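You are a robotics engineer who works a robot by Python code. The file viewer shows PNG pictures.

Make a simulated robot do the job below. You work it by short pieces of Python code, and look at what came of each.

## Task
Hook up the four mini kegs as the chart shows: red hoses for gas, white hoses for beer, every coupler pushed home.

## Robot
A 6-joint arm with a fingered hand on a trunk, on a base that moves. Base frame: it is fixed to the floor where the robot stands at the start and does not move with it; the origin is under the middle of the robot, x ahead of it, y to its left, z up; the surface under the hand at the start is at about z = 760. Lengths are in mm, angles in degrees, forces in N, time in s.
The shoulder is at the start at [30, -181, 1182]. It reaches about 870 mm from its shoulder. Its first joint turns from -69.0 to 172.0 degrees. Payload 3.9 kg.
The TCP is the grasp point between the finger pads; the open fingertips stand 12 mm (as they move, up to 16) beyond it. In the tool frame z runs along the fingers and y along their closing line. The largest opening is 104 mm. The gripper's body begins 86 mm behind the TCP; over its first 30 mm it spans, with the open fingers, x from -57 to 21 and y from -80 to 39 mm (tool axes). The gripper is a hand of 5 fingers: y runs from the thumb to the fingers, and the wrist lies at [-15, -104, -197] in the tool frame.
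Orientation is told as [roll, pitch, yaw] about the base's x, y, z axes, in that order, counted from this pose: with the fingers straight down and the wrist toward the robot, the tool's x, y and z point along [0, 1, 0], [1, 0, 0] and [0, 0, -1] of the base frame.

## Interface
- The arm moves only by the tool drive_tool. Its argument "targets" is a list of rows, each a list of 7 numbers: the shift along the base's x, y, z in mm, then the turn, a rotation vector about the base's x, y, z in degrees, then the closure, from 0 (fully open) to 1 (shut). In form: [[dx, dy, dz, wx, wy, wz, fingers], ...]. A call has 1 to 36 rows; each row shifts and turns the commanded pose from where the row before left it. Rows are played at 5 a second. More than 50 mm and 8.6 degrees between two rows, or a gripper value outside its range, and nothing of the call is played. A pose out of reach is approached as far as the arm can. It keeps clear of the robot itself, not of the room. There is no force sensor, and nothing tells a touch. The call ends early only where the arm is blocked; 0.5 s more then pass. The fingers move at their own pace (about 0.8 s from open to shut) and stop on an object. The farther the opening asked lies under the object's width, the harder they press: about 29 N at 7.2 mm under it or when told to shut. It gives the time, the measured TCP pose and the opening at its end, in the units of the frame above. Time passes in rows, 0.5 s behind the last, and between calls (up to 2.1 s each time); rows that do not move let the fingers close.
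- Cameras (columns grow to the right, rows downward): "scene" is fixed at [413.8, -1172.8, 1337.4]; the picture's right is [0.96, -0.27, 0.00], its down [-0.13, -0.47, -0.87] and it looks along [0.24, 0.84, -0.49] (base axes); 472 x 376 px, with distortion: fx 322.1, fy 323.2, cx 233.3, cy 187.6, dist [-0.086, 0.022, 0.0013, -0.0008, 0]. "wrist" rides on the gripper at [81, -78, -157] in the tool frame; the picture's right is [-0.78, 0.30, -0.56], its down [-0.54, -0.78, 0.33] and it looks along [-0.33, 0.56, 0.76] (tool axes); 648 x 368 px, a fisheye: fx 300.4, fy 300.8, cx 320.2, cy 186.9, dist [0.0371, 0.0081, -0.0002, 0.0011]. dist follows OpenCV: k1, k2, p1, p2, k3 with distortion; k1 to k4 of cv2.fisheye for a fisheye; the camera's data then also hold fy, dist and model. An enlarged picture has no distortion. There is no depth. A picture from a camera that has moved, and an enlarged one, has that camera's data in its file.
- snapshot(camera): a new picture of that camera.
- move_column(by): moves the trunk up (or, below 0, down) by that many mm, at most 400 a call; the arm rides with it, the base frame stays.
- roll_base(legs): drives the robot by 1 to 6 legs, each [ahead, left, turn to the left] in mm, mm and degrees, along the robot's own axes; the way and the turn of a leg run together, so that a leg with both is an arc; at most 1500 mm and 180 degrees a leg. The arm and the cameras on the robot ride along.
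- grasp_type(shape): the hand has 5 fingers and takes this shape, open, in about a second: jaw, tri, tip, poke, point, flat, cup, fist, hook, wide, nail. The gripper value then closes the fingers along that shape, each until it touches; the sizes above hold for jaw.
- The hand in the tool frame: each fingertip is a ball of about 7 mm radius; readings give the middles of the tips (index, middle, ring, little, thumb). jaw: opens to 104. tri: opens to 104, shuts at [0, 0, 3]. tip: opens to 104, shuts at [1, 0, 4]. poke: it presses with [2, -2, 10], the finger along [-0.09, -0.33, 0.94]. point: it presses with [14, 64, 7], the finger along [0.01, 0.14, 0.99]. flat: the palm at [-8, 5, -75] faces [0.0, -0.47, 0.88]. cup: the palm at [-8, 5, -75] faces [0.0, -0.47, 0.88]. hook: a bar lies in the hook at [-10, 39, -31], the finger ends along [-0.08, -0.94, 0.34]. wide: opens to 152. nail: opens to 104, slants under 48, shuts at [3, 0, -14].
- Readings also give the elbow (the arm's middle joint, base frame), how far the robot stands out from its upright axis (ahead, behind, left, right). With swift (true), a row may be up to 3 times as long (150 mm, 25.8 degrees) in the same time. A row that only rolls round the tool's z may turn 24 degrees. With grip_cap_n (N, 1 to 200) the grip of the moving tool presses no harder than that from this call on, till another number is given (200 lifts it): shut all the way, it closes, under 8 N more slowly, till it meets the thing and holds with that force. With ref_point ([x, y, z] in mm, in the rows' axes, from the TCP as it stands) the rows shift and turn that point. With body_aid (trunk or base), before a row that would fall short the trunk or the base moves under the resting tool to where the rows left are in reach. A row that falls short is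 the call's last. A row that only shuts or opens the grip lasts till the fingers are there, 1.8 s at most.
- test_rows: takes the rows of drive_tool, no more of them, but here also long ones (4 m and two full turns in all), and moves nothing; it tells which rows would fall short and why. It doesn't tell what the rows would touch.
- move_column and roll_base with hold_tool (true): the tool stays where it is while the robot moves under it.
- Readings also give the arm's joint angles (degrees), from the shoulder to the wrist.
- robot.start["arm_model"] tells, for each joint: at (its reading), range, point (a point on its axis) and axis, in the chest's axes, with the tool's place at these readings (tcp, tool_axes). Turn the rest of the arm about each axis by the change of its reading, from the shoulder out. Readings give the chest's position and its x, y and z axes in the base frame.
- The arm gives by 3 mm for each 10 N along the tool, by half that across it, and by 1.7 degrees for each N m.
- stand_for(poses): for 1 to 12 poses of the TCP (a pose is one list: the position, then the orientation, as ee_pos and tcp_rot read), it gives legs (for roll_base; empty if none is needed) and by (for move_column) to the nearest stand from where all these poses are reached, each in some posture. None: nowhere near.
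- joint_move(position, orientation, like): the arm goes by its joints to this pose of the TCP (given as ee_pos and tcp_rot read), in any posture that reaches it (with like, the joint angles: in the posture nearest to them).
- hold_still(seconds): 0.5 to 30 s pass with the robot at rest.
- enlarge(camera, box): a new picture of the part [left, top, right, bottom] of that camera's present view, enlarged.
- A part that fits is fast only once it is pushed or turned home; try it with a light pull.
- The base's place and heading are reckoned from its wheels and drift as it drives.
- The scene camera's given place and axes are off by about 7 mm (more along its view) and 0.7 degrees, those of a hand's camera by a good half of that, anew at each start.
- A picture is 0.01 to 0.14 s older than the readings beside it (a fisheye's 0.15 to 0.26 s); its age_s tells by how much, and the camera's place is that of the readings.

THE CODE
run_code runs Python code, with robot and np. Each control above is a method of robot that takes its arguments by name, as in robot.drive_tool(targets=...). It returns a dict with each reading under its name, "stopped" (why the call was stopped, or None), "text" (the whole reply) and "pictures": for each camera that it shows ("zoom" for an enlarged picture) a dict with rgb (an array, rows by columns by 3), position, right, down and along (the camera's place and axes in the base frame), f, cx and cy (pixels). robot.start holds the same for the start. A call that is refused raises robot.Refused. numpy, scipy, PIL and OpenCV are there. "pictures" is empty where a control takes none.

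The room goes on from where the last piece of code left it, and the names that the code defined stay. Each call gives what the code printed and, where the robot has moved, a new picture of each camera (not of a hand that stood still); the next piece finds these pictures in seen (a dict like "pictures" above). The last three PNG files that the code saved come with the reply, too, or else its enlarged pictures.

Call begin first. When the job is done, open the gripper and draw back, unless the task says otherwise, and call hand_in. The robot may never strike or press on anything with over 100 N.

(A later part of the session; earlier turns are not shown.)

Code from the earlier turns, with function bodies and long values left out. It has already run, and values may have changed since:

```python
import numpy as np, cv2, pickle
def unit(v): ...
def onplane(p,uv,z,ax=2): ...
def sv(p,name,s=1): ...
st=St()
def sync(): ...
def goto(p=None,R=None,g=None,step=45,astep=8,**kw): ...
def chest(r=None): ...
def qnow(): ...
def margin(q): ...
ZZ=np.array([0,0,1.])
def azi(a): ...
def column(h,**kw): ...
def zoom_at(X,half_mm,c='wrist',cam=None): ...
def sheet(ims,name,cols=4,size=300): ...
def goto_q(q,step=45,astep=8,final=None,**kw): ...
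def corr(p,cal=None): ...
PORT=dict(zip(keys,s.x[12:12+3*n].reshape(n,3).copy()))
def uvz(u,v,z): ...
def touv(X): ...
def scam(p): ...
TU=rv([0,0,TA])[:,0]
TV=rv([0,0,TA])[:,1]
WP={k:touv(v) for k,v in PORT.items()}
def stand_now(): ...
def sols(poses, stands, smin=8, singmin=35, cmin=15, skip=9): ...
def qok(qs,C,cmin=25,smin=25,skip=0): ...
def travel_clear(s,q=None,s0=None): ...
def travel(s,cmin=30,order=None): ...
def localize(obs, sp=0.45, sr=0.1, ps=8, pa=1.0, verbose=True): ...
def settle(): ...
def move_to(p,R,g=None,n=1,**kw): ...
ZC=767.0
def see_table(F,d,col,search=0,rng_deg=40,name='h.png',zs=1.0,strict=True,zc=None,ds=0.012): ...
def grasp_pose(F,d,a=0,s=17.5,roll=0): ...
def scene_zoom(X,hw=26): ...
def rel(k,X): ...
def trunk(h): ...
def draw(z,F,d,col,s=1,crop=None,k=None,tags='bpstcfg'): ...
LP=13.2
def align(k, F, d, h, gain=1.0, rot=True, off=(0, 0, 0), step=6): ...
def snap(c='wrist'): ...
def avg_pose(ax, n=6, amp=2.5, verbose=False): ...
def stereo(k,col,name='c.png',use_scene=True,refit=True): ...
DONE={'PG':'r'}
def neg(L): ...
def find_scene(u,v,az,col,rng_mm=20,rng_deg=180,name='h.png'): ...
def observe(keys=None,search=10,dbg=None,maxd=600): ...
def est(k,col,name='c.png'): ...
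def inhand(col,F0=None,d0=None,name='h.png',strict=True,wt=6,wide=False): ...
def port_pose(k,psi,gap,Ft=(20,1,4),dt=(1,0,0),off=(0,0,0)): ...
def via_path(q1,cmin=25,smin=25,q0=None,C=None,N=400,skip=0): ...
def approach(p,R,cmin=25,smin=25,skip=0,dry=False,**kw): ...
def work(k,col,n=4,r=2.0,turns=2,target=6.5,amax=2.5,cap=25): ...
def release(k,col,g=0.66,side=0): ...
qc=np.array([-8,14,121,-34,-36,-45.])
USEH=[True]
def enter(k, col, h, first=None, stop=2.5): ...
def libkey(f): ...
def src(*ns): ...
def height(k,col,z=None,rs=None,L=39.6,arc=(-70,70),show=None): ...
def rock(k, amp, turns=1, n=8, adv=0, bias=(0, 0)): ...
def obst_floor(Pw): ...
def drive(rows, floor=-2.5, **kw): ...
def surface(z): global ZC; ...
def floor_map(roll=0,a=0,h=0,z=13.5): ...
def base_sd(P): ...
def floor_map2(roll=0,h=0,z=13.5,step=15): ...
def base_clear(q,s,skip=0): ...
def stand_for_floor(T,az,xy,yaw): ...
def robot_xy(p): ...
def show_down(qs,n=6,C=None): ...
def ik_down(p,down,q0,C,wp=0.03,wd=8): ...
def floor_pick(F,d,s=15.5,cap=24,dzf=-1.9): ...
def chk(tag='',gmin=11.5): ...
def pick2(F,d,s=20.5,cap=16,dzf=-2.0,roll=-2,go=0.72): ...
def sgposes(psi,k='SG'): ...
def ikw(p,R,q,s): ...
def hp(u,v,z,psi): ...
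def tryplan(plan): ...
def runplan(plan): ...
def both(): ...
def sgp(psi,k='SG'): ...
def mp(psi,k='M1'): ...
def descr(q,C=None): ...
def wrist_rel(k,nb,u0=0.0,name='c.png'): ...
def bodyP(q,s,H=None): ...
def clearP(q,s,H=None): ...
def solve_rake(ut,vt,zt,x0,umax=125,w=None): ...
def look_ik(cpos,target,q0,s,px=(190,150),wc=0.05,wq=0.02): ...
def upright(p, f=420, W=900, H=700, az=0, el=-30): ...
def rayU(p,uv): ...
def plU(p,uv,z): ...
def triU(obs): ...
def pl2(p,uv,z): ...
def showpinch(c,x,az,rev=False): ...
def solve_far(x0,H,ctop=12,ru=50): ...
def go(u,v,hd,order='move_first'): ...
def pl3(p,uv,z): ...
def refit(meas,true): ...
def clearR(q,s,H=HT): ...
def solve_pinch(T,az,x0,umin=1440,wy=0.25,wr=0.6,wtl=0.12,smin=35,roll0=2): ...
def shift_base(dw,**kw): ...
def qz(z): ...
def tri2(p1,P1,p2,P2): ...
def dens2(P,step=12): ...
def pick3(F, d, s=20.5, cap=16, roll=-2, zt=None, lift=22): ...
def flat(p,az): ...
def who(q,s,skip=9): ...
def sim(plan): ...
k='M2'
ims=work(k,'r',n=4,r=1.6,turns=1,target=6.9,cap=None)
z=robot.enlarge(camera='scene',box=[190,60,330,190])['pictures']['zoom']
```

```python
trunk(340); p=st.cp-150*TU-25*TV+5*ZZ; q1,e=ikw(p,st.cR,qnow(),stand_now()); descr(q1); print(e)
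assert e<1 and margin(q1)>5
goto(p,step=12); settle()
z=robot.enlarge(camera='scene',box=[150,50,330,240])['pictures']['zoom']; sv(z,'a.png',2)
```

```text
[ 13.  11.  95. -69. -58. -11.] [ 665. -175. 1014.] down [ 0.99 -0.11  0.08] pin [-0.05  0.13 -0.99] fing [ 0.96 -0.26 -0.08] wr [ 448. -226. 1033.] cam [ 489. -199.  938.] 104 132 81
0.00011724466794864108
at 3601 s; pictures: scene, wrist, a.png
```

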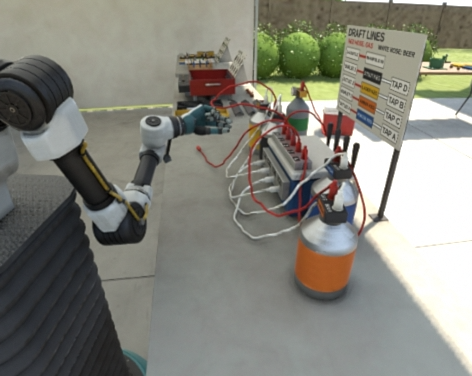

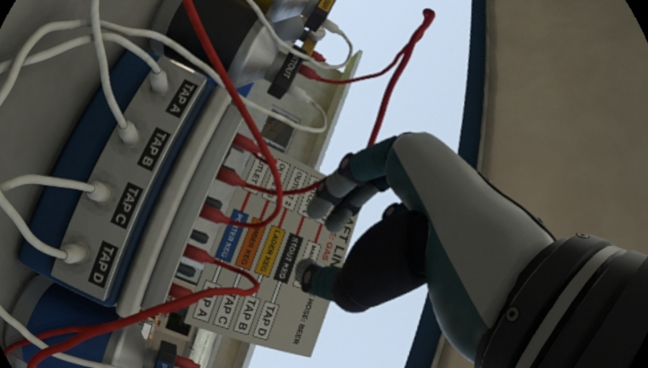

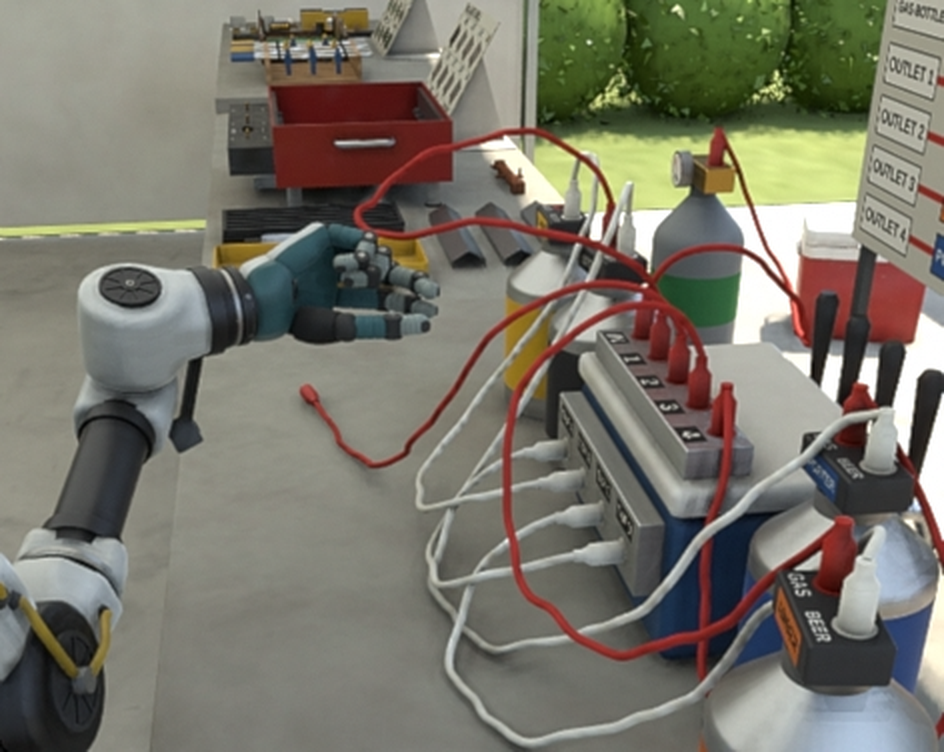

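```python
USEH[0]=True
column(440); qs=via_path(qc); sync()
for q in qs: goto_q(q,step=35,astep=7); sync()
sc=scam(snap('scene')); X=touv(onplane(sc,(198.5,147.5),ZC)); print(X)
Fl,dl=find_scene(X[0],X[1],97,'r',rng_mm=18,rng_deg=25); Flt=touv(Fl); azl=np.degrees(np.arctan2(dl@TV,dl@TU))
g,Rg=grasp_pose(Fl,dl,s=21); Ft0=np.array([21.5,2,6.]); dt0=unit([1,0,0.05])
def lgp(psi): return [port_pose('LG',psi,g_,Ft0,dt0,off=o*TU) for g_,o in [(-2,0),(34,0),(110,0),(110,-100)]]
for stn in [(u,v,hd) for u in (115,) for v in (-250,-200,-150,-100,-50,0,50) for hd in (64,68,72,76,80,84)]:
    Sp=neg(sols([(g+[0,0,60],Rg),(g,Rg)],[(*stn,h) for h in (200,280,360,440)],cmin=-50,smin=2,singmin=25))
    if not Sp or Sp[0][0]<11: continue
    row=[]
    for psi in (-10,-20,-30):
        USEH[0]=False; Sm=neg(sols(lgp(psi),[(*stn,h) for h in (240,280,320,380,440)])); USEH[0]=True
        row.append((psi,round(Sm[0][0]),Sm[0][1][3],round(Sm[0][3])) if Sm else None)
    if any(row): print(stn,round(Sp[0][0]),Sp[0][1][3],round(Sp[0][3]),row)
```

```text
[581.69 291.12 767.  ]
scene F [579.25 293.46 766.92] az 103 (88, 36, 0.169)
(115, -250, 80) 11 200 28 [(-10, 28, 240, 31), (-20, 18, 240, 30), None]
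(115, -250, 84) 15 280 42 [(-10, 34, 240, 31), (-20, 23, 240, 30), None]
(115, -200, 80) 13 280 42 [(-10, 34, 240, 31), (-20, 29, 240, 30), (-30, 22, 240, 30)]
(115, -200, 84) 17 280 42 [(-10, 41, 240, 31), (-20, 37, 240, 30), (-30, 27, 240, 30)]
(115, -150, 80) 15 280 42 [(-10, 41, 280, 31), (-20, 36, 240, 30), (-30, 31, 240, 30)]
(115, -150, 84) 18 360 42 [(-10, 33, 320, 31), (-20, 38, 280, 30), (-30, 34, 280, 30)]
(115, -100, 76) 13 280 42 [(-10, 38, 320, 31), (-20, 35, 240, 30), (-30, 29, 240, 30)]
(115, -100, 80) 16 360 42 [(-10, 34, 380, 31), (-20, 41, 320, 30), (-30, 35, 320, 30)]
(115, -100, 84) 21 360 42 [(-10, 30, 440, 31), (-20, 37, 380, 30), (-30, 32, 320, 30)]
(115, -50, 72) 11 280 42 [(-10, 31, 320, 31), (-20, 34, 280, 30), (-30, 29, 240, 30)]
(115, -50, 76) 15 360 42 [(-10, 33, 380, 31), (-20, 38, 380, 30), (-30, 35, 320, 30)]
(115, -50, 80) 20 360 42 [(-10, 32, 440, 31), (-20, 34, 380, 30), (-30, 36, 380, 30)]
(115, -50, 84) 21 360 42 [None, (-20, 33, 440, 30), (-30, 30, 380, 30)]
(115, 0, 72) 13 360 42 [(-10, 29, 440, 31), (-20, 36, 380, 30), (-30, 35, 320, 30)]
(115, 0, 76) 19 360 42 [(-10, 25, 440, 31), (-20, 37, 440, 30), (-30, 36, 380, 30)]
(115, 0, 80) 22 360 42 [None, (-20, 27, 440, 30), (-30, 35, 440, 30)]
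(115, 0, 84) 23 440 42 [None, None, (-30, 27, 440, 30)]
(115, 50, 68) 13 360 42 [(-10, 28, 440, 31), (-20, 34, 440, 30), (-30, 33, 380, 30)]
(115, 50, 72) 18 360 42 [(-10, 16, 440, 31), (-20, 36, 440, 30), (-30, 37, 440, 30)]
(115, 50, 76) 24 360 42 [None, (-20, 18, 440, 30), (-30, 36, 440, 30)]
(115, 50, 80) 23 440 42 [None, None, (-30, 20, 440, 30)]
at 3604 s; pictures: scene, wrist, h.png
```

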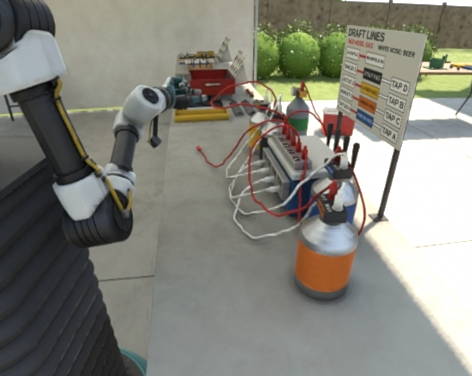

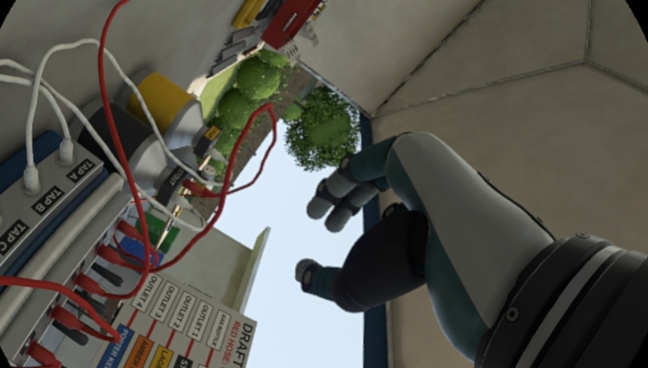

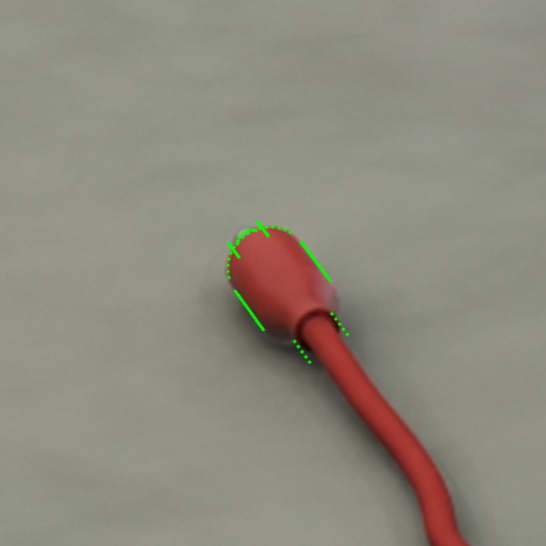

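```python
print(travel_clear((112,-80,83,440))); travel((112,-80,83),order='turn_first')
obs=[]
for cp in [(700,250,1170),(720,340,1150)]:
    q,c=look_ik(cp,tuple(WP['LG']),qnow(),stand_now(),px=(150,150),wq=0.01,wc=0.05); descr(q); qs=via_path(q,cmin=45); sync()
    for q in qs: goto_q(q,step=25,astep=6); sync()
    settle(); dbg=[]; o=observe(['LG'],search=25,dbg=dbg); print([(f['k'],touv(f['Y']).round(1)) for f in o]); obs.append(o)
    st.obs=obs; localize(st.obs,ps=20,pa=.5)
T3=np.array([TU,TV,ZZ]).T; print(np.round(stand_now(),1))
c=corr(snap()); z=corr(zoom_at((PORT['LG']+PORT['LB'])/2,60,cam=c)); sv(draw(z,PORT['LB'],-ZZ,'w',1),'a.png')
```

```text
{'turn_first': np.float64(113.67766820546214), 'move_first': np.float64(91.914302968231)}
stand [115. -77.  83. 440.] turn_first 114
[ 28.  50.  75.   1. -74. -33.] [ 887.  268. 1140.] down [0.82 0.3  0.49] pin [-0.56 -0.1  -0.82] fing [ 0.78 -0.39 -0.49] wr [ 714.  251. 1279.] cam [ 698.  249. 1173.] 78 89 296
[('LG', array([882.3, 246.1, 986.5]))]
loc [['LG']] shift [ 5.81 -4.94  0.  ] dyaw -0.03 maxres 0.3
[ 46.  39.  47. -33. -82.  -1.] [ 882.  235. 1133.] down [0.85 0.11 0.52] pin [-0.36  0.38 -0.85] fing [ 0.43 -0.74 -0.52] wr [ 717.  318. 1259.] cam [ 720.  340. 1153.] 108 77 293
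[('LG', array([873.8, 248.3, 986.5]))]
loc [['LG'], ['LG']] shift [-0.31  0.43  0.  ] dyaw 0.0 maxres 0.6
[108.4 -76.3  82.9 440. ]
at 3617 s; pictures: scene, wrist, a.png
```

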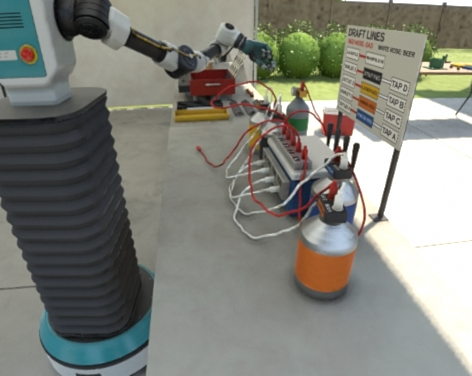

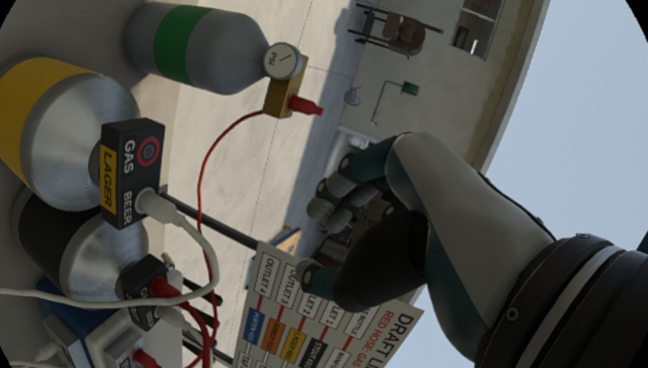

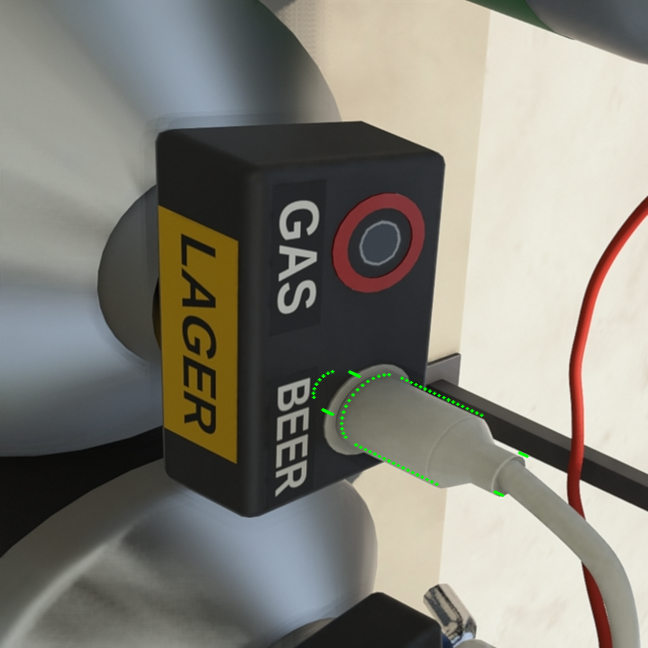

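```python
Fl,dl=uvz(*Flt[:2],ZC),azi(azl); g,Rg=grasp_pose(Fl,dl,s=21)
q1,e=ikw(g+270*ZZ+30*TU+30*TV,Rg,np.array([5,30,100,-10,-100,70.]),stand_now()); descr(q1); print(e)
q1=ik_down(uvz(620,330,1050),unit((.3,-.1,.9)),np.array([10,30,90,-15,-90,50.]),chest()); descr(q1)
qs=via_path(q1,cmin=45); sync()
for q in qs: goto_q(q,step=30,astep=7); sync()
column(365); goto(g=0.6); approach(g+[0,0,90],Rg,step=30,astep=7); settle()
Fl,dl=see_table(Fl,dl,'r',search=25,rng_deg=20,zs=0.4,strict=False); print(qnow().round())
```

```text
[  19.   28.  105.   -7. -109.   61.] [ 615.  303. 1044.] down [0. 0. 1.] pin [-0.22  0.98 -0.  ] fing [-0. -0. -1.] wr [ 517.  266. 1241.] cam [ 521.  365. 1201.] 120 116 165
0.004681036986964606
[ 19.  23. 103. -15. -95.  25.] [ 621.  330. 1049.] down [ 0.31 -0.11  0.94] pin [-0.65  0.69 -0.31] fing [ 0.3  -0.15 -0.94] wr [ 500.  276. 1229.] cam [ 467.  354. 1164.] 141 139 148
table F [577.89 290.31 766.32] az 102.8 dz -0.02 (108, 97, 0.037) score 0.95
[  5.  21. 106. -14. -97.  68.]
at 3624 s; pictures: scene, wrist, h.png
```

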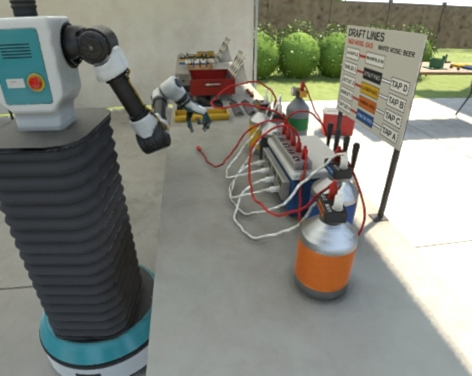

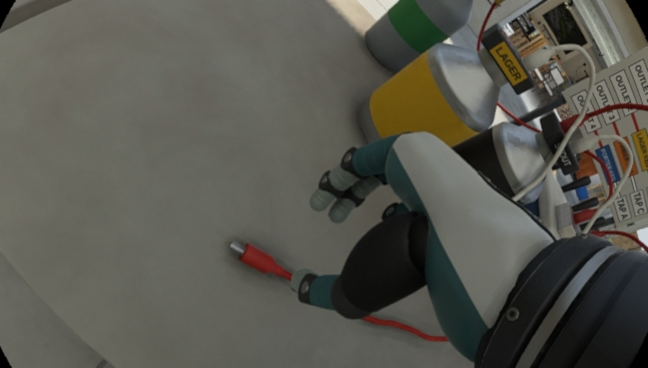

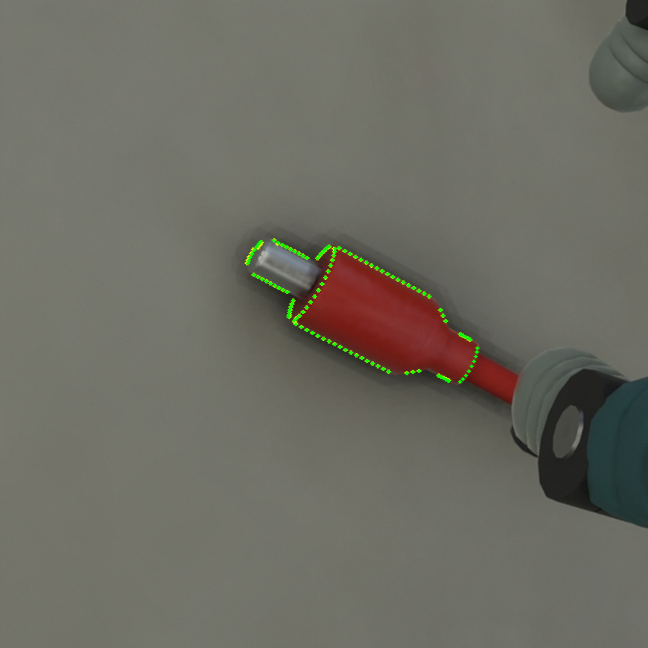

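```python
ok=pick3(Fl,dl,s=21); print(ok,st.r['finger_gap'])
if not ok and 9<st.r['finger_gap']<=14:
    goto(st.cp+24*ZZ,step=6,floor=-8); settle(); st.Ft=np.array([21,1.,5]); st.dt=np.array([1.,0,0]); inhand('r',strict=False)
print(st.r['fingertips'],qnow().round())
```

```text
table F [578.24 289.63 766.33] az 102.3 dz -0.03 (103, 91, 0.017) score 0.0
1.5 [-0.99  1.05  0.98] 774.2745020124516
0 [0.21 0.15 1.29] 773.0831950906182
-1 [0.72 0.02 3.04] 773.8391245984018
closed 16.7 [-0.27 -1.03  1.03] [[7.9, 14.2, 3.2], [-9.0, 14.0, 2.5]] [0.0, -10.4, 2.5]
inhand F [21.69  2.62  6.22] tip [35.19  2.44  6.46] tilt 1.0 yaw -0.8 (83, 62, 0.055) gap 16.7
True 16.7
[[7.9, 14.2, 3.2], [-9.0, 14.0, 2.5], [-25.4, -3.8, -64.7], [-37.4, -4.9, -70.5], [0.0, -10.4, 2.5]] [  2.  17.  97. -20. -84.  72.]
at 3641 s; pictures: scene, wrist, h.png
```

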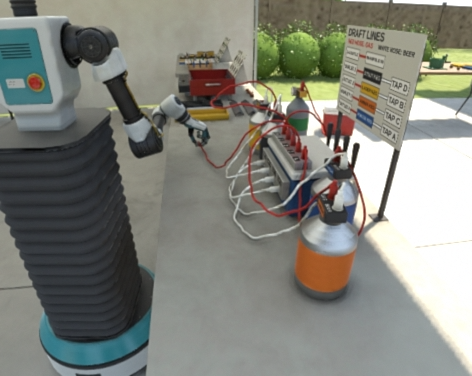

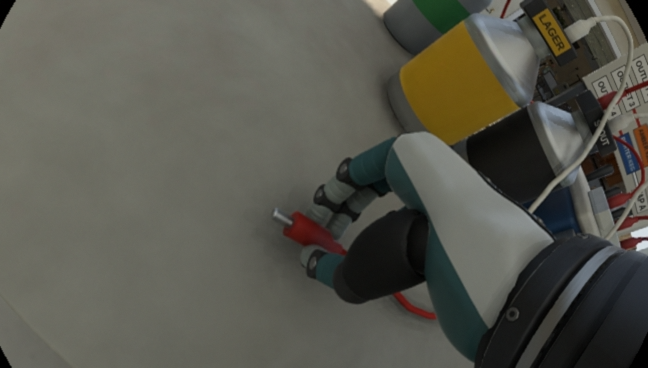

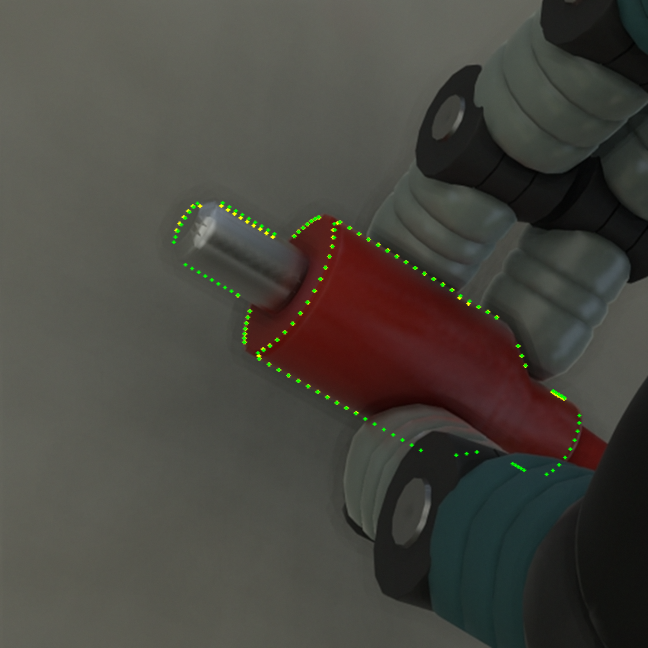

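```python
C=chest(); qq=qnow(); QS=[]
for p,dn in [((610,285,850),(0,-.55,.83)),((640,290,925),(.25,-.9,.35)),((680,290,995),(.65,-.75,0)),((740,280,1055),(.96,-.25,-.12))]:
    q0_=qq; qq=ik_down(uvz(*p),unit(dn),qq,C); descr(qq); QS.append(qq); print('    ',np.round(qok([q0_,qq],C,skip=3)))
sync()
for q in QS:
    goto_q(q,step=15,astep=4); sync(); print(touv(st.p).round(),st.r['finger_gap']); assert st.r['finger_gap']>12
inhand('r',strict=False)
z=robot.enlarge(camera='scene',box=[170,50,330,200])['pictures']['zoom']; sv(z,'a.png',2)
```

```text
[ -1.  12.  91. -57. -71.  84.] [611. 284. 851.] down [ 0.   -0.54  0.84] pin [-0.23  0.97 -0.  ] fing [ 0.53  0.12 -0.84] wr [425. 225. 960.] cam [445. 329. 941.] 86 148 68
     [ 49. 148.  68.]
[ -2.  18.  80. -94. -67.  96.] [640. 289. 926.] down [ 0.25 -0.9   0.36] pin [-0.23  0.94 -0.25] fing [ 0.92  0.13 -0.36] wr [430. 216. 907.] cam [452. 320. 892.] 82 140 107
     [ 82. 140.  68.]
[  -0.   26.   79. -100.  -66.   71.] [680. 290. 995.] down [ 0.65 -0.76  0.  ] pin [ 0.04  0.76 -0.65] fing [ 1.   -0.06 -0.  ] wr [478. 222. 926.] cam [524. 309. 883.] 89 134 161
     [ 82. 134. 107.]
[  8.  31.  82. -76. -66.  15.] [ 740.  280. 1054.] down [ 0.96 -0.26 -0.13] pin [ 0.21  0.19 -0.96] fing [ 0.91 -0.39  0.13] wr [ 521.  260. 1017.] cam [587. 286. 936.] 108 132 185
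     [ 89. 132. 161.]
[613. 285. 847.] 16.1
[646. 288. 924.] 16.0
[684. 289. 994.] 16.1
[ 745.  281. 1048.] 16.1
inhand F [22.01  2.03  5.98] tip [35.5   1.75  6.31] tilt 1.4 yaw -1.2 (93, 84, 0.039) gap 16.1
at 3651 s; pictures: scene, wrist, h.png, a.png
```

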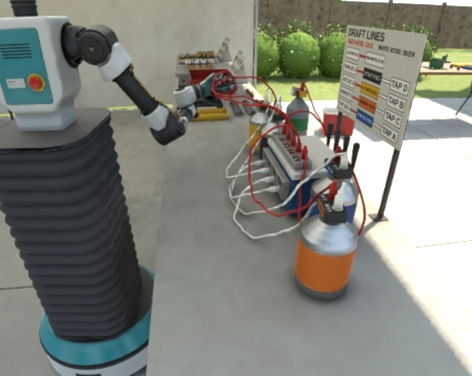

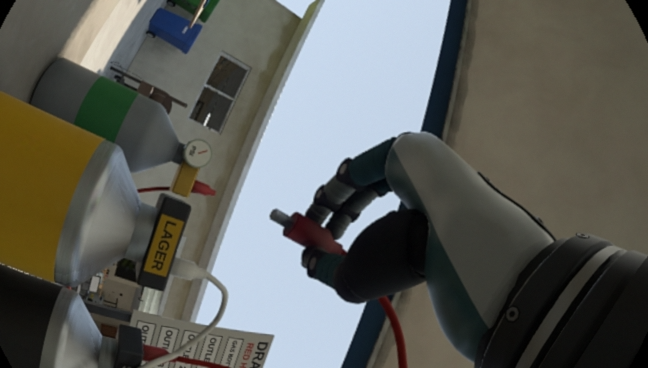

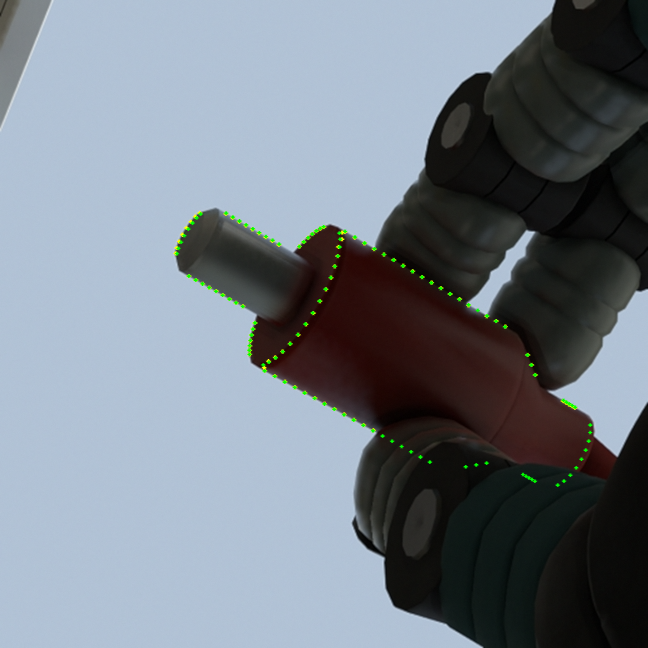

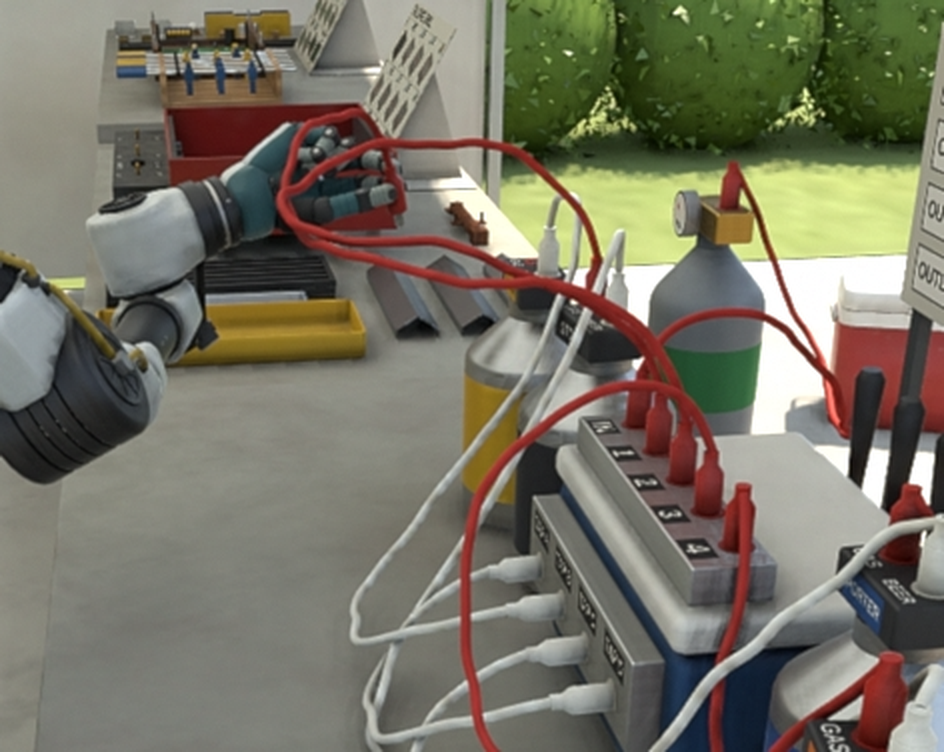

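```python
k='LG'; psi=-18; USEH[0]=False
p,R=port_pose(k,psi,50,st.Ft,st.dt,off=-55*TU+8*TV); q1,e=ikw(p,R,qnow(),stand_now()); descr(q1)
sync(); goto_q(q1,step=12,astep=3,final=(p,R)); inhand('r',name=None,strict=False)
move_to(*port_pose(k,psi,34,st.Ft,st.dt),step=8,astep=3); avg_pose(ZZ,6); settle()
F,d=stereo(k,'r'); print(st.r['finger_gap'],qnow().round())
Fg,dg=wrist_rel('LG','LB',float(rel(k,F+LP*d)[0]),'c1.png')
```

```text
[  2.  47.  90. -43. -64.   2.] [ 814.  257. 1061.] down [ 1.   -0.02  0.02] pin [-0.02  0.03 -1.  ] fing [ 0.95 -0.31 -0.02] wr [ 595.  218. 1078.] cam [639. 233. 982.] 71 110 255
inhand F [21.94  1.92  6.17] tip [35.43  1.63  6.69] tilt 2.2 yaw -1.2 (94, 83, 0.042) gap 16.1
inhand F [21.93  2.38  6.97] tip [35.42  2.25  7.6 ] tilt 2.7 yaw -0.5 (92, 71, 0.05) gap 15.8
scene fit (67, 36, 0.142) views 68 depth change -1.0 scene lateral 0.87
  tip [-0.1  -0.04 20.46] face [ 0.16 -0.08 33.65] axis off [0.19 1.13 0.  ] Ft [22.24  1.96  6.13] dt [ 1.   -0.02  0.02]
15.8 [  2.  51.  80. -42. -57.   8.]
LB [0.13 0.69 0.  ] [ 0.    0.01 -1.  ] (42, 30, 0.114)
LG tip [ 0.01  1.11 20.97] face [-0.14  1.   34.17] [ 0.01  0.01 -1.  ] (85, 62, 0.074)
at 3660 s; pictures: scene, wrist, c.png, c1.png
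```

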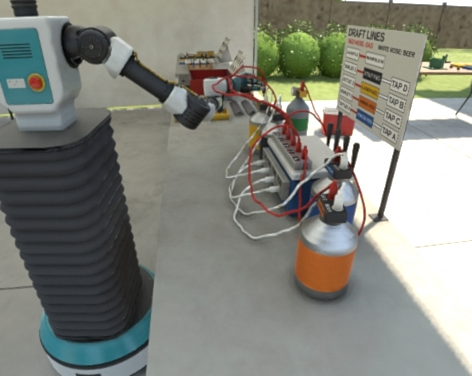

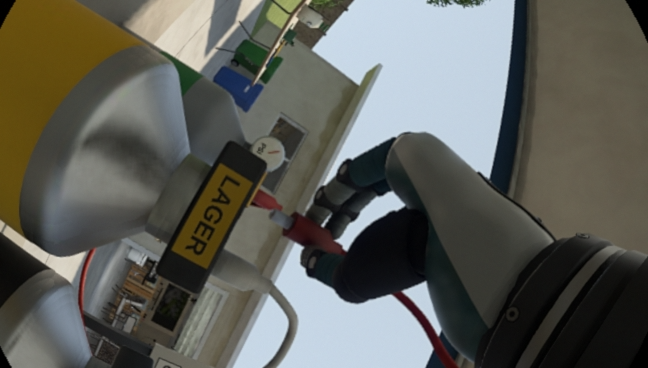

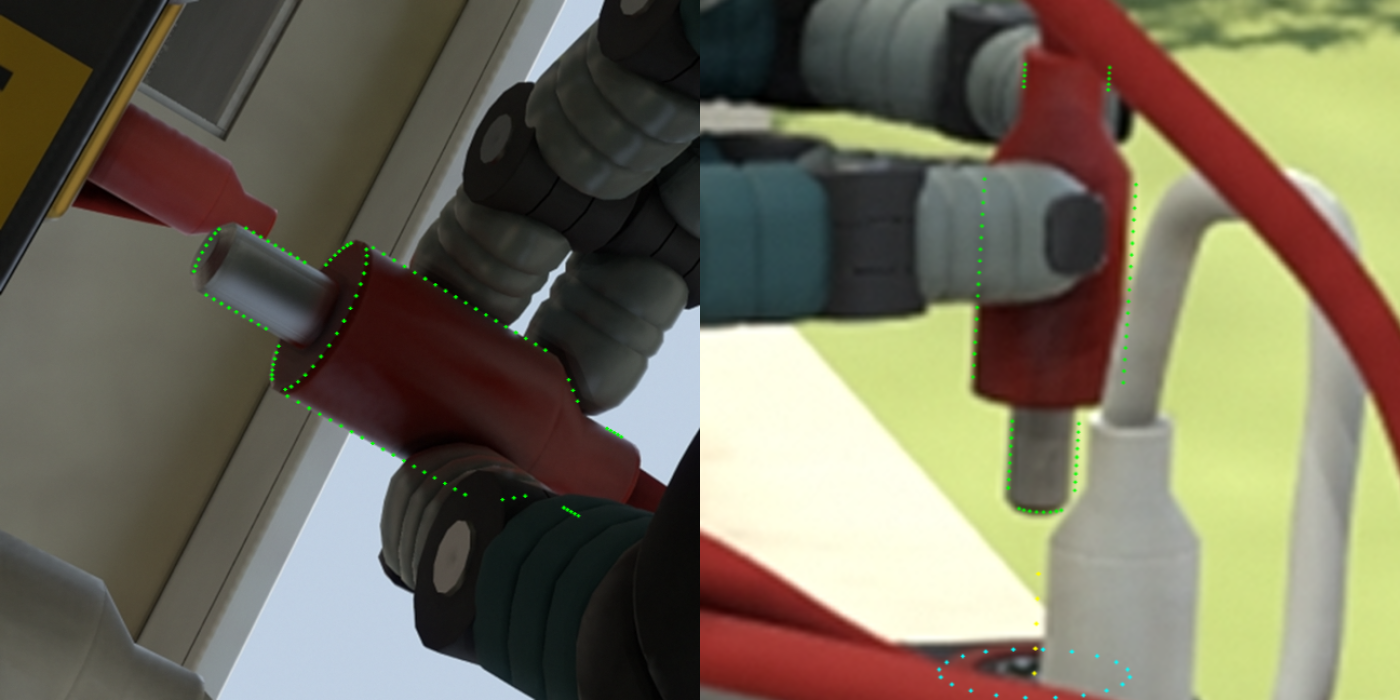

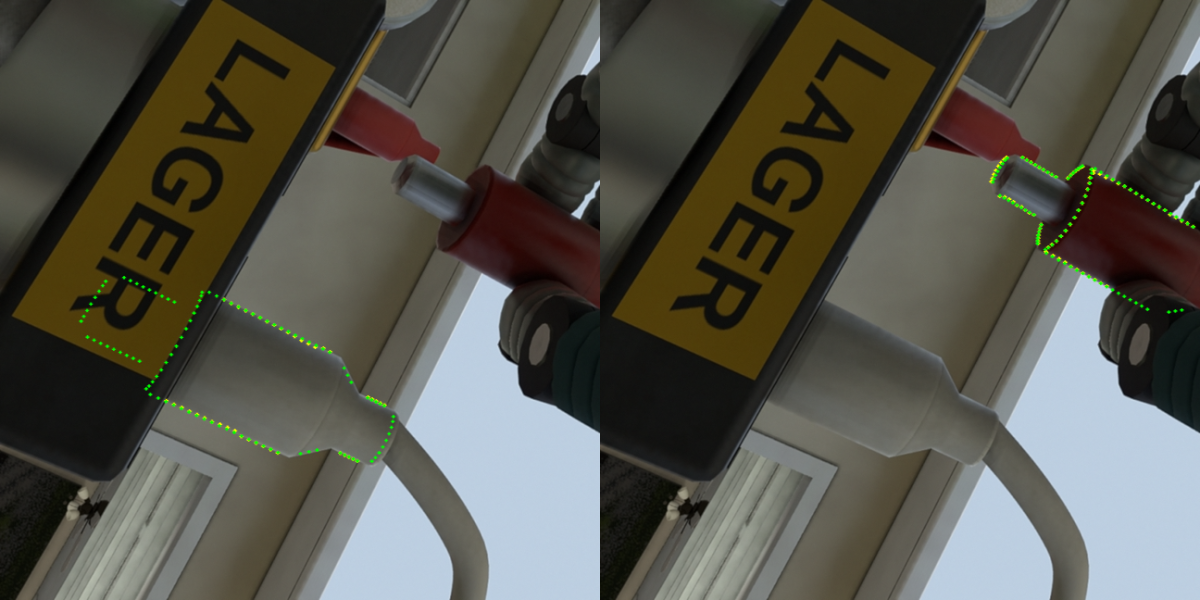

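```python
align(k,F,d,9,gain=.9)
F,d=stereo(k,'r',name=None); align(k,F,d,3.0,gain=.8); snap()
e_=est(k,'r'); Fg,dg=wrist_rel('LG','LB',0.0,'c1.png'); print(st.r['finger_gap'])
```

```text
inhand F [22.11  2.37  6.26] tip [35.6   2.37  6.76] tilt 2.1 yaw -0.0 (93, 75, 0.046) gap 15.8
scene fit (65, 44, 0.114) views 68 depth change -0.2 scene lateral 0.14
  tip [0.2  0.51 9.08] face [ 0.09  0.33 22.28] axis off [ 0.79 -0.48  0.  ] Ft [22.16  2.31  6.13] dt [ 1.   -0.01  0.02]
model tip [0.05 0.12 3.  ] scene tip [1.05 0.07 3.69] (53, 31, 0.079) lag [ 1.76 -0.43  0.16]
LB [ 0.11 -0.15 -0.  ] [-0.01  0.01 -1.  ] (38, 32, 0.075)
LG tip [ 0.18 -1.63  2.64] face [-0.06 -1.39 15.84] [ 0.02 -0.02 -1.  ] (81, 56, 0.063)
14.9
at 3663 s; pictures: scene, wrist, c.png, c1.png
```

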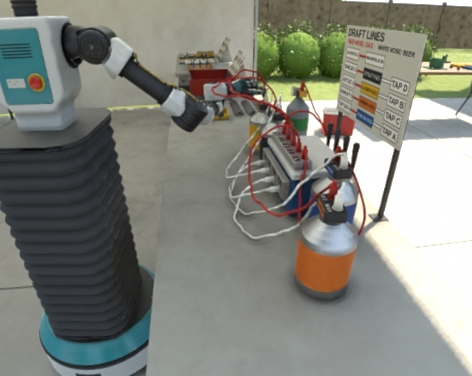

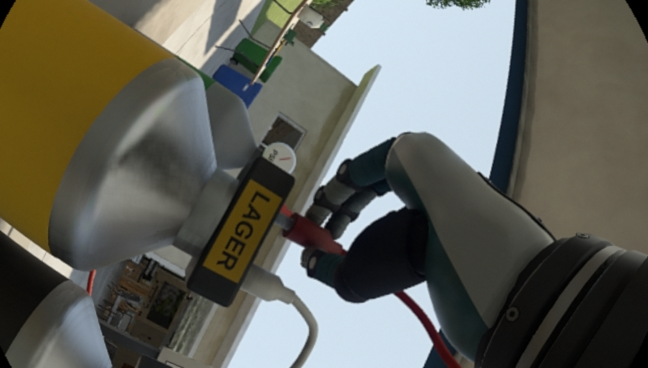

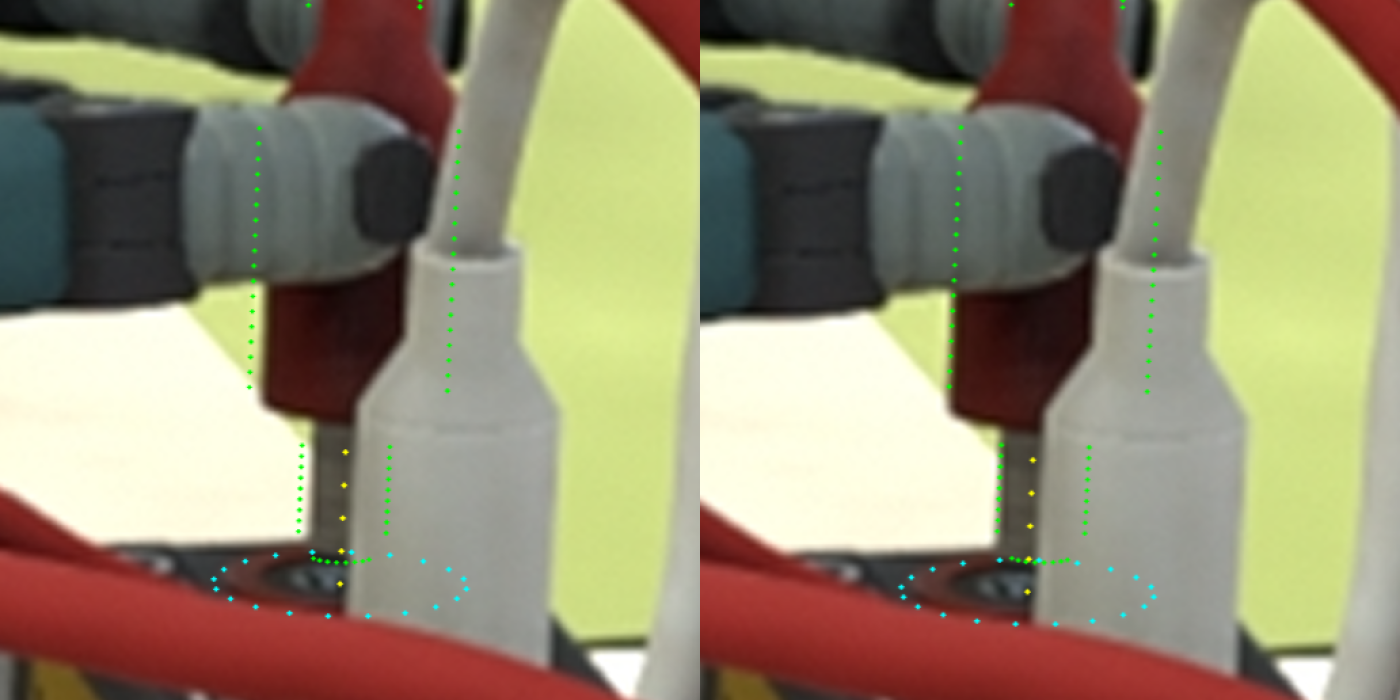

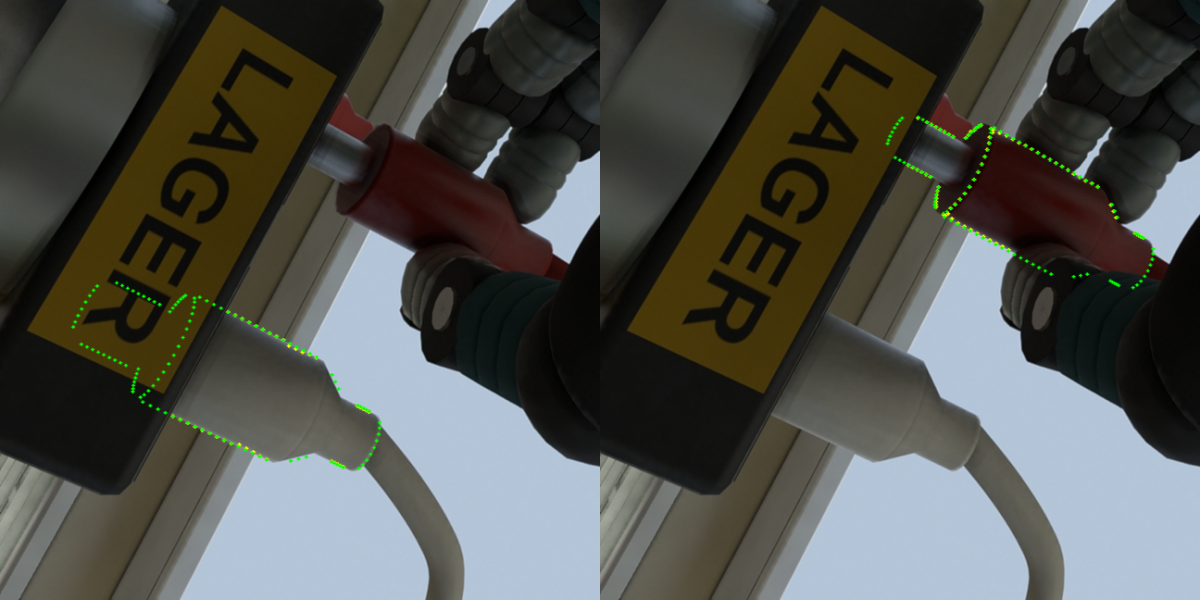

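```python
for n in ['est','wrist_rel','enter','work','release','height','align']:
    try:
        print(src(n) if True else '')
    except Exception as e:
        try:
            print(src(globals()[n]))
        except Exception as e2:
            print(n,e,e2)
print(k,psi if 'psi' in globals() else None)
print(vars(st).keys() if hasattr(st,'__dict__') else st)
```

```text
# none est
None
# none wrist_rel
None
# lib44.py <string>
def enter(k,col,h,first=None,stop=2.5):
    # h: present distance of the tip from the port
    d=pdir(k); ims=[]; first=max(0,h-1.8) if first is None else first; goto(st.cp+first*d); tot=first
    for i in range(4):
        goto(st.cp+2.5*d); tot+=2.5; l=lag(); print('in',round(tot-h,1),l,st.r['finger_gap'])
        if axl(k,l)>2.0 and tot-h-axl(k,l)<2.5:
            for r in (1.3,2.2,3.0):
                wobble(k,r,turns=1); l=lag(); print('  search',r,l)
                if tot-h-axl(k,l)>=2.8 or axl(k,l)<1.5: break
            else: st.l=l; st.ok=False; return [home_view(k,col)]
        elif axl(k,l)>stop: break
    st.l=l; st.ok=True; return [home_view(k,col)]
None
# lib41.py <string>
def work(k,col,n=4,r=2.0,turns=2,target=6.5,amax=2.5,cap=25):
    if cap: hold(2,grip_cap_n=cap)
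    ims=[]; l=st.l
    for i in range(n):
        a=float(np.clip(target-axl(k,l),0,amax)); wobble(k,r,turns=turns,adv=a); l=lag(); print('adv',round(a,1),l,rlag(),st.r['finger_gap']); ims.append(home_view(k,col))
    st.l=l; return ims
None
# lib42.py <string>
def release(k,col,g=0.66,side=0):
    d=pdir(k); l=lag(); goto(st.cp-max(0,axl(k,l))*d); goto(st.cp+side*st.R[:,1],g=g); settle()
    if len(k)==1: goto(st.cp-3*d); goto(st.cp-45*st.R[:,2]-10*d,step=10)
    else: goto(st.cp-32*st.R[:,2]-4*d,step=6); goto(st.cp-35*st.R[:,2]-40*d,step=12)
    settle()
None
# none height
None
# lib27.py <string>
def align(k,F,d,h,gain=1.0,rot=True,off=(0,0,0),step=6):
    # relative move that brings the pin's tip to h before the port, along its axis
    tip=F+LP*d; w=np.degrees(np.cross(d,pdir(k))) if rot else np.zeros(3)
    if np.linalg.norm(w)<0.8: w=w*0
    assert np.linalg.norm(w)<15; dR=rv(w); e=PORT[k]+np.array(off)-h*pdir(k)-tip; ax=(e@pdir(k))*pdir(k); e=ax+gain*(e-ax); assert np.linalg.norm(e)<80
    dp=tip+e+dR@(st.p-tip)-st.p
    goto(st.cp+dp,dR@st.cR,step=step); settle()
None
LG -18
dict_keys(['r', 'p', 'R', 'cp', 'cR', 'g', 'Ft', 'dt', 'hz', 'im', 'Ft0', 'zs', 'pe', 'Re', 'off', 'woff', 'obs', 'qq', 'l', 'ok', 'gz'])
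at 3663 s; pictures: none, as the robot has not moved
```

```python
import inspect
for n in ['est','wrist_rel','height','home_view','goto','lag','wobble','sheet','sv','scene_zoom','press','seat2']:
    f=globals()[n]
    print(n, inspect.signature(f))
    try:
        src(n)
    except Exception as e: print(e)
```

```text
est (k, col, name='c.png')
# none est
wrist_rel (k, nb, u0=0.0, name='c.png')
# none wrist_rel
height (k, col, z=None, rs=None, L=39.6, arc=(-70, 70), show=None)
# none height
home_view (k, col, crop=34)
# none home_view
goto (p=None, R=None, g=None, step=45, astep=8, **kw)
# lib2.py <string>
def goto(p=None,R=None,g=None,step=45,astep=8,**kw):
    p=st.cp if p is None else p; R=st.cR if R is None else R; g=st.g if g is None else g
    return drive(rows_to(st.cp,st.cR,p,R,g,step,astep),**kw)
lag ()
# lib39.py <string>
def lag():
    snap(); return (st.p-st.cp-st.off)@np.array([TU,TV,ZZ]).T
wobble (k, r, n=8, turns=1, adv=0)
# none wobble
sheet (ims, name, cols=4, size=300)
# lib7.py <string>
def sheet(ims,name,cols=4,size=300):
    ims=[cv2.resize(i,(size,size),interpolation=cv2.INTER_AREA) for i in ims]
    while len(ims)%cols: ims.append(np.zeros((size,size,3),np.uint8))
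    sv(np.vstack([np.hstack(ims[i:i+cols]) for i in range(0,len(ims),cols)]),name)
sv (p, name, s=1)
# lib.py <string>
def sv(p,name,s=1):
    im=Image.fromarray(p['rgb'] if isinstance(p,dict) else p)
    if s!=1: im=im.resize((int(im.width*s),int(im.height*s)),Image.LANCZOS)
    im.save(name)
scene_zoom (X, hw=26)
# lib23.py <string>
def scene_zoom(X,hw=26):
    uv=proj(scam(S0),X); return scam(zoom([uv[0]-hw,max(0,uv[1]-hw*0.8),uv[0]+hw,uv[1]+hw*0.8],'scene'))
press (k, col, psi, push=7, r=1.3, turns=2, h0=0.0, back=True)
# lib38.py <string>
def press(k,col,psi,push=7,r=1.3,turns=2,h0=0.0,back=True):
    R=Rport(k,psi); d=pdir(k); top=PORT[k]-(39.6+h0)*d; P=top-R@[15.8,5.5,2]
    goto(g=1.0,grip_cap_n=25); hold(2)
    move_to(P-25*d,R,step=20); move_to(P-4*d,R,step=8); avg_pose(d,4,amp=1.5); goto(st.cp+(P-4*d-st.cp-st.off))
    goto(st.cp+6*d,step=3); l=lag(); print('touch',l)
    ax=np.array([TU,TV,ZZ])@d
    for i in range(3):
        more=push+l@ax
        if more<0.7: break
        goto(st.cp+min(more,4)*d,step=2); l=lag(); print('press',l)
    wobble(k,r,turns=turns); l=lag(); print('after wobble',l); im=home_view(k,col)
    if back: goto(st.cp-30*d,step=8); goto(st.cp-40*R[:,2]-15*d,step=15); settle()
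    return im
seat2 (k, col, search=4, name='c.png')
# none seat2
at 3663 s; pictures: none, as the robot has not moved
```

```python
goto(st.cp-0.9*TU+1.0*TV); settle()
print(est(k,'r','c.png'))
print(wrist_rel('LG','LB',0.0,'d.png'))
print(st.r['finger_gap'])
```

```text
model tip [-0.85  1.12  3.  ] scene tip [-0.33  1.08  3.29] (61, 47, 0.092) lag [ 0.48 -1.2   0.64]
(array([1233.42,  144.5 , 1002.68]), array([ 0., -0., -1.]))
LB [-0.03 -0.14  0.  ] [-0.    0.01 -1.  ] (38, 32, 0.073)
LG tip [ 0.12 -0.94  3.69] face [-0.1  -0.67 16.89] [ 0.02 -0.02 -1.  ] (80, 71, 0.06)
(array([1233.23,  142.57, 1003.38]), array([ 0.  , -0.03, -1.  ]))
14.9
at 3664 s; pictures: scene, wrist, c.png, d.png
```

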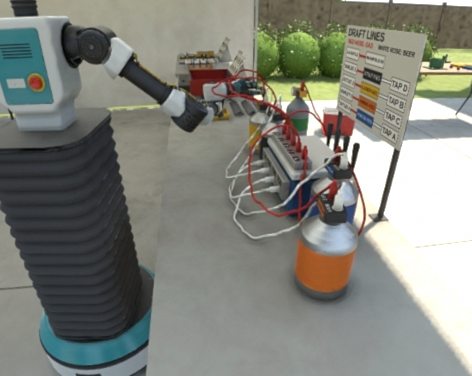

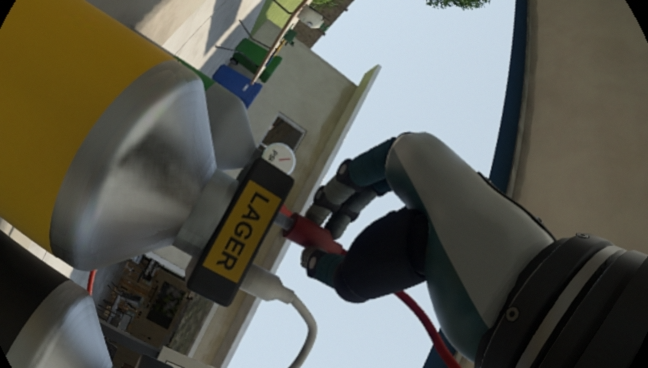

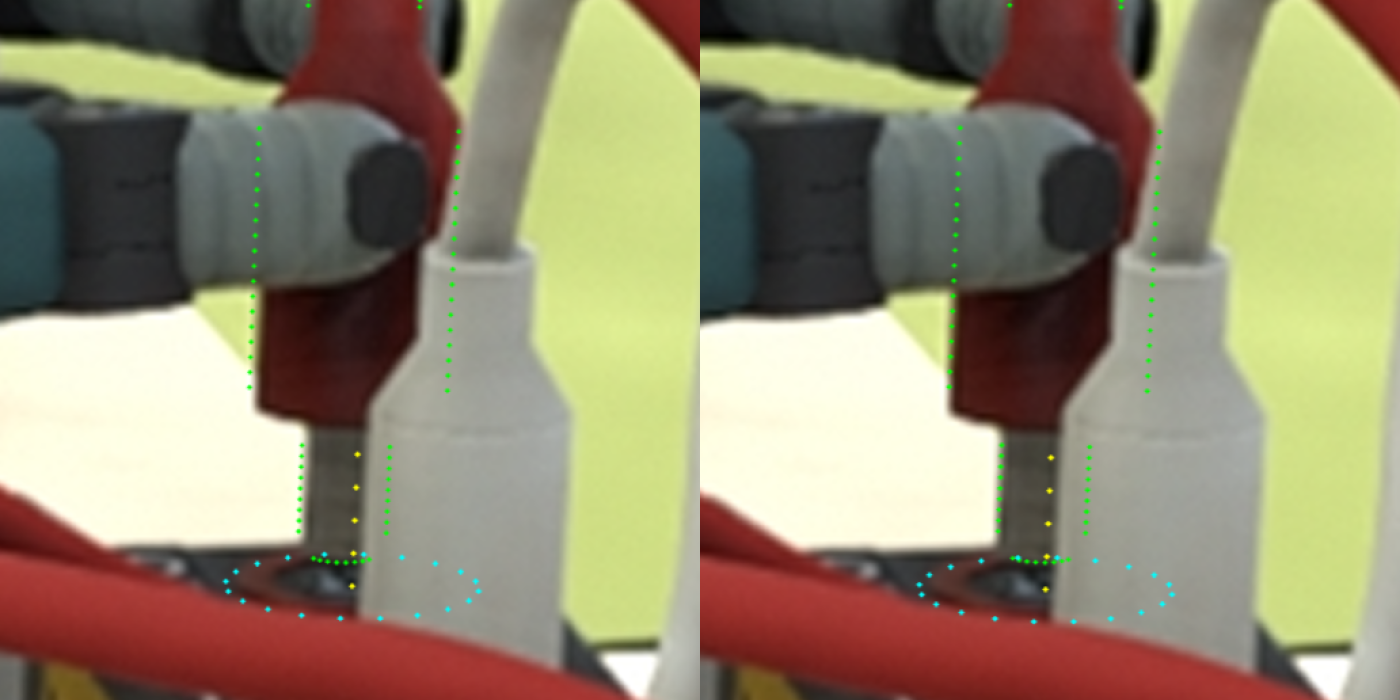

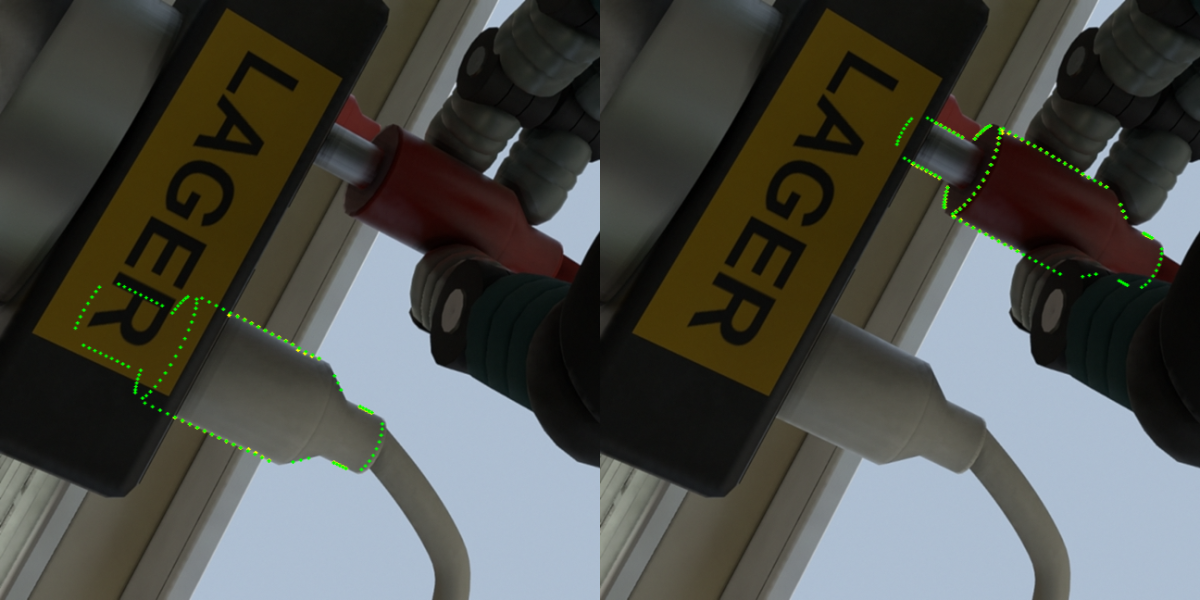

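```python
goto(st.cp+0.5*TV); settle()
ims=enter(k,'r',3.4)
print(st.ok, st.r['finger_gap'])
sheet(ims,'c.png',cols=1,size=600)
```

```text
in 0.7 [-0.17 -0.3   1.65] 14.9
in 3.2 [0.21 0.27 2.09] 15.0
  search 1.3 [ 0.09 -0.22  0.3 ]
in 5.7 [ 0.17 -1.26  0.58] 15.2
in 8.2 [ 1.26 -0.8   2.5 ] 15.7
True 15.7
at 3672 s; pictures: scene, wrist, c.png
```

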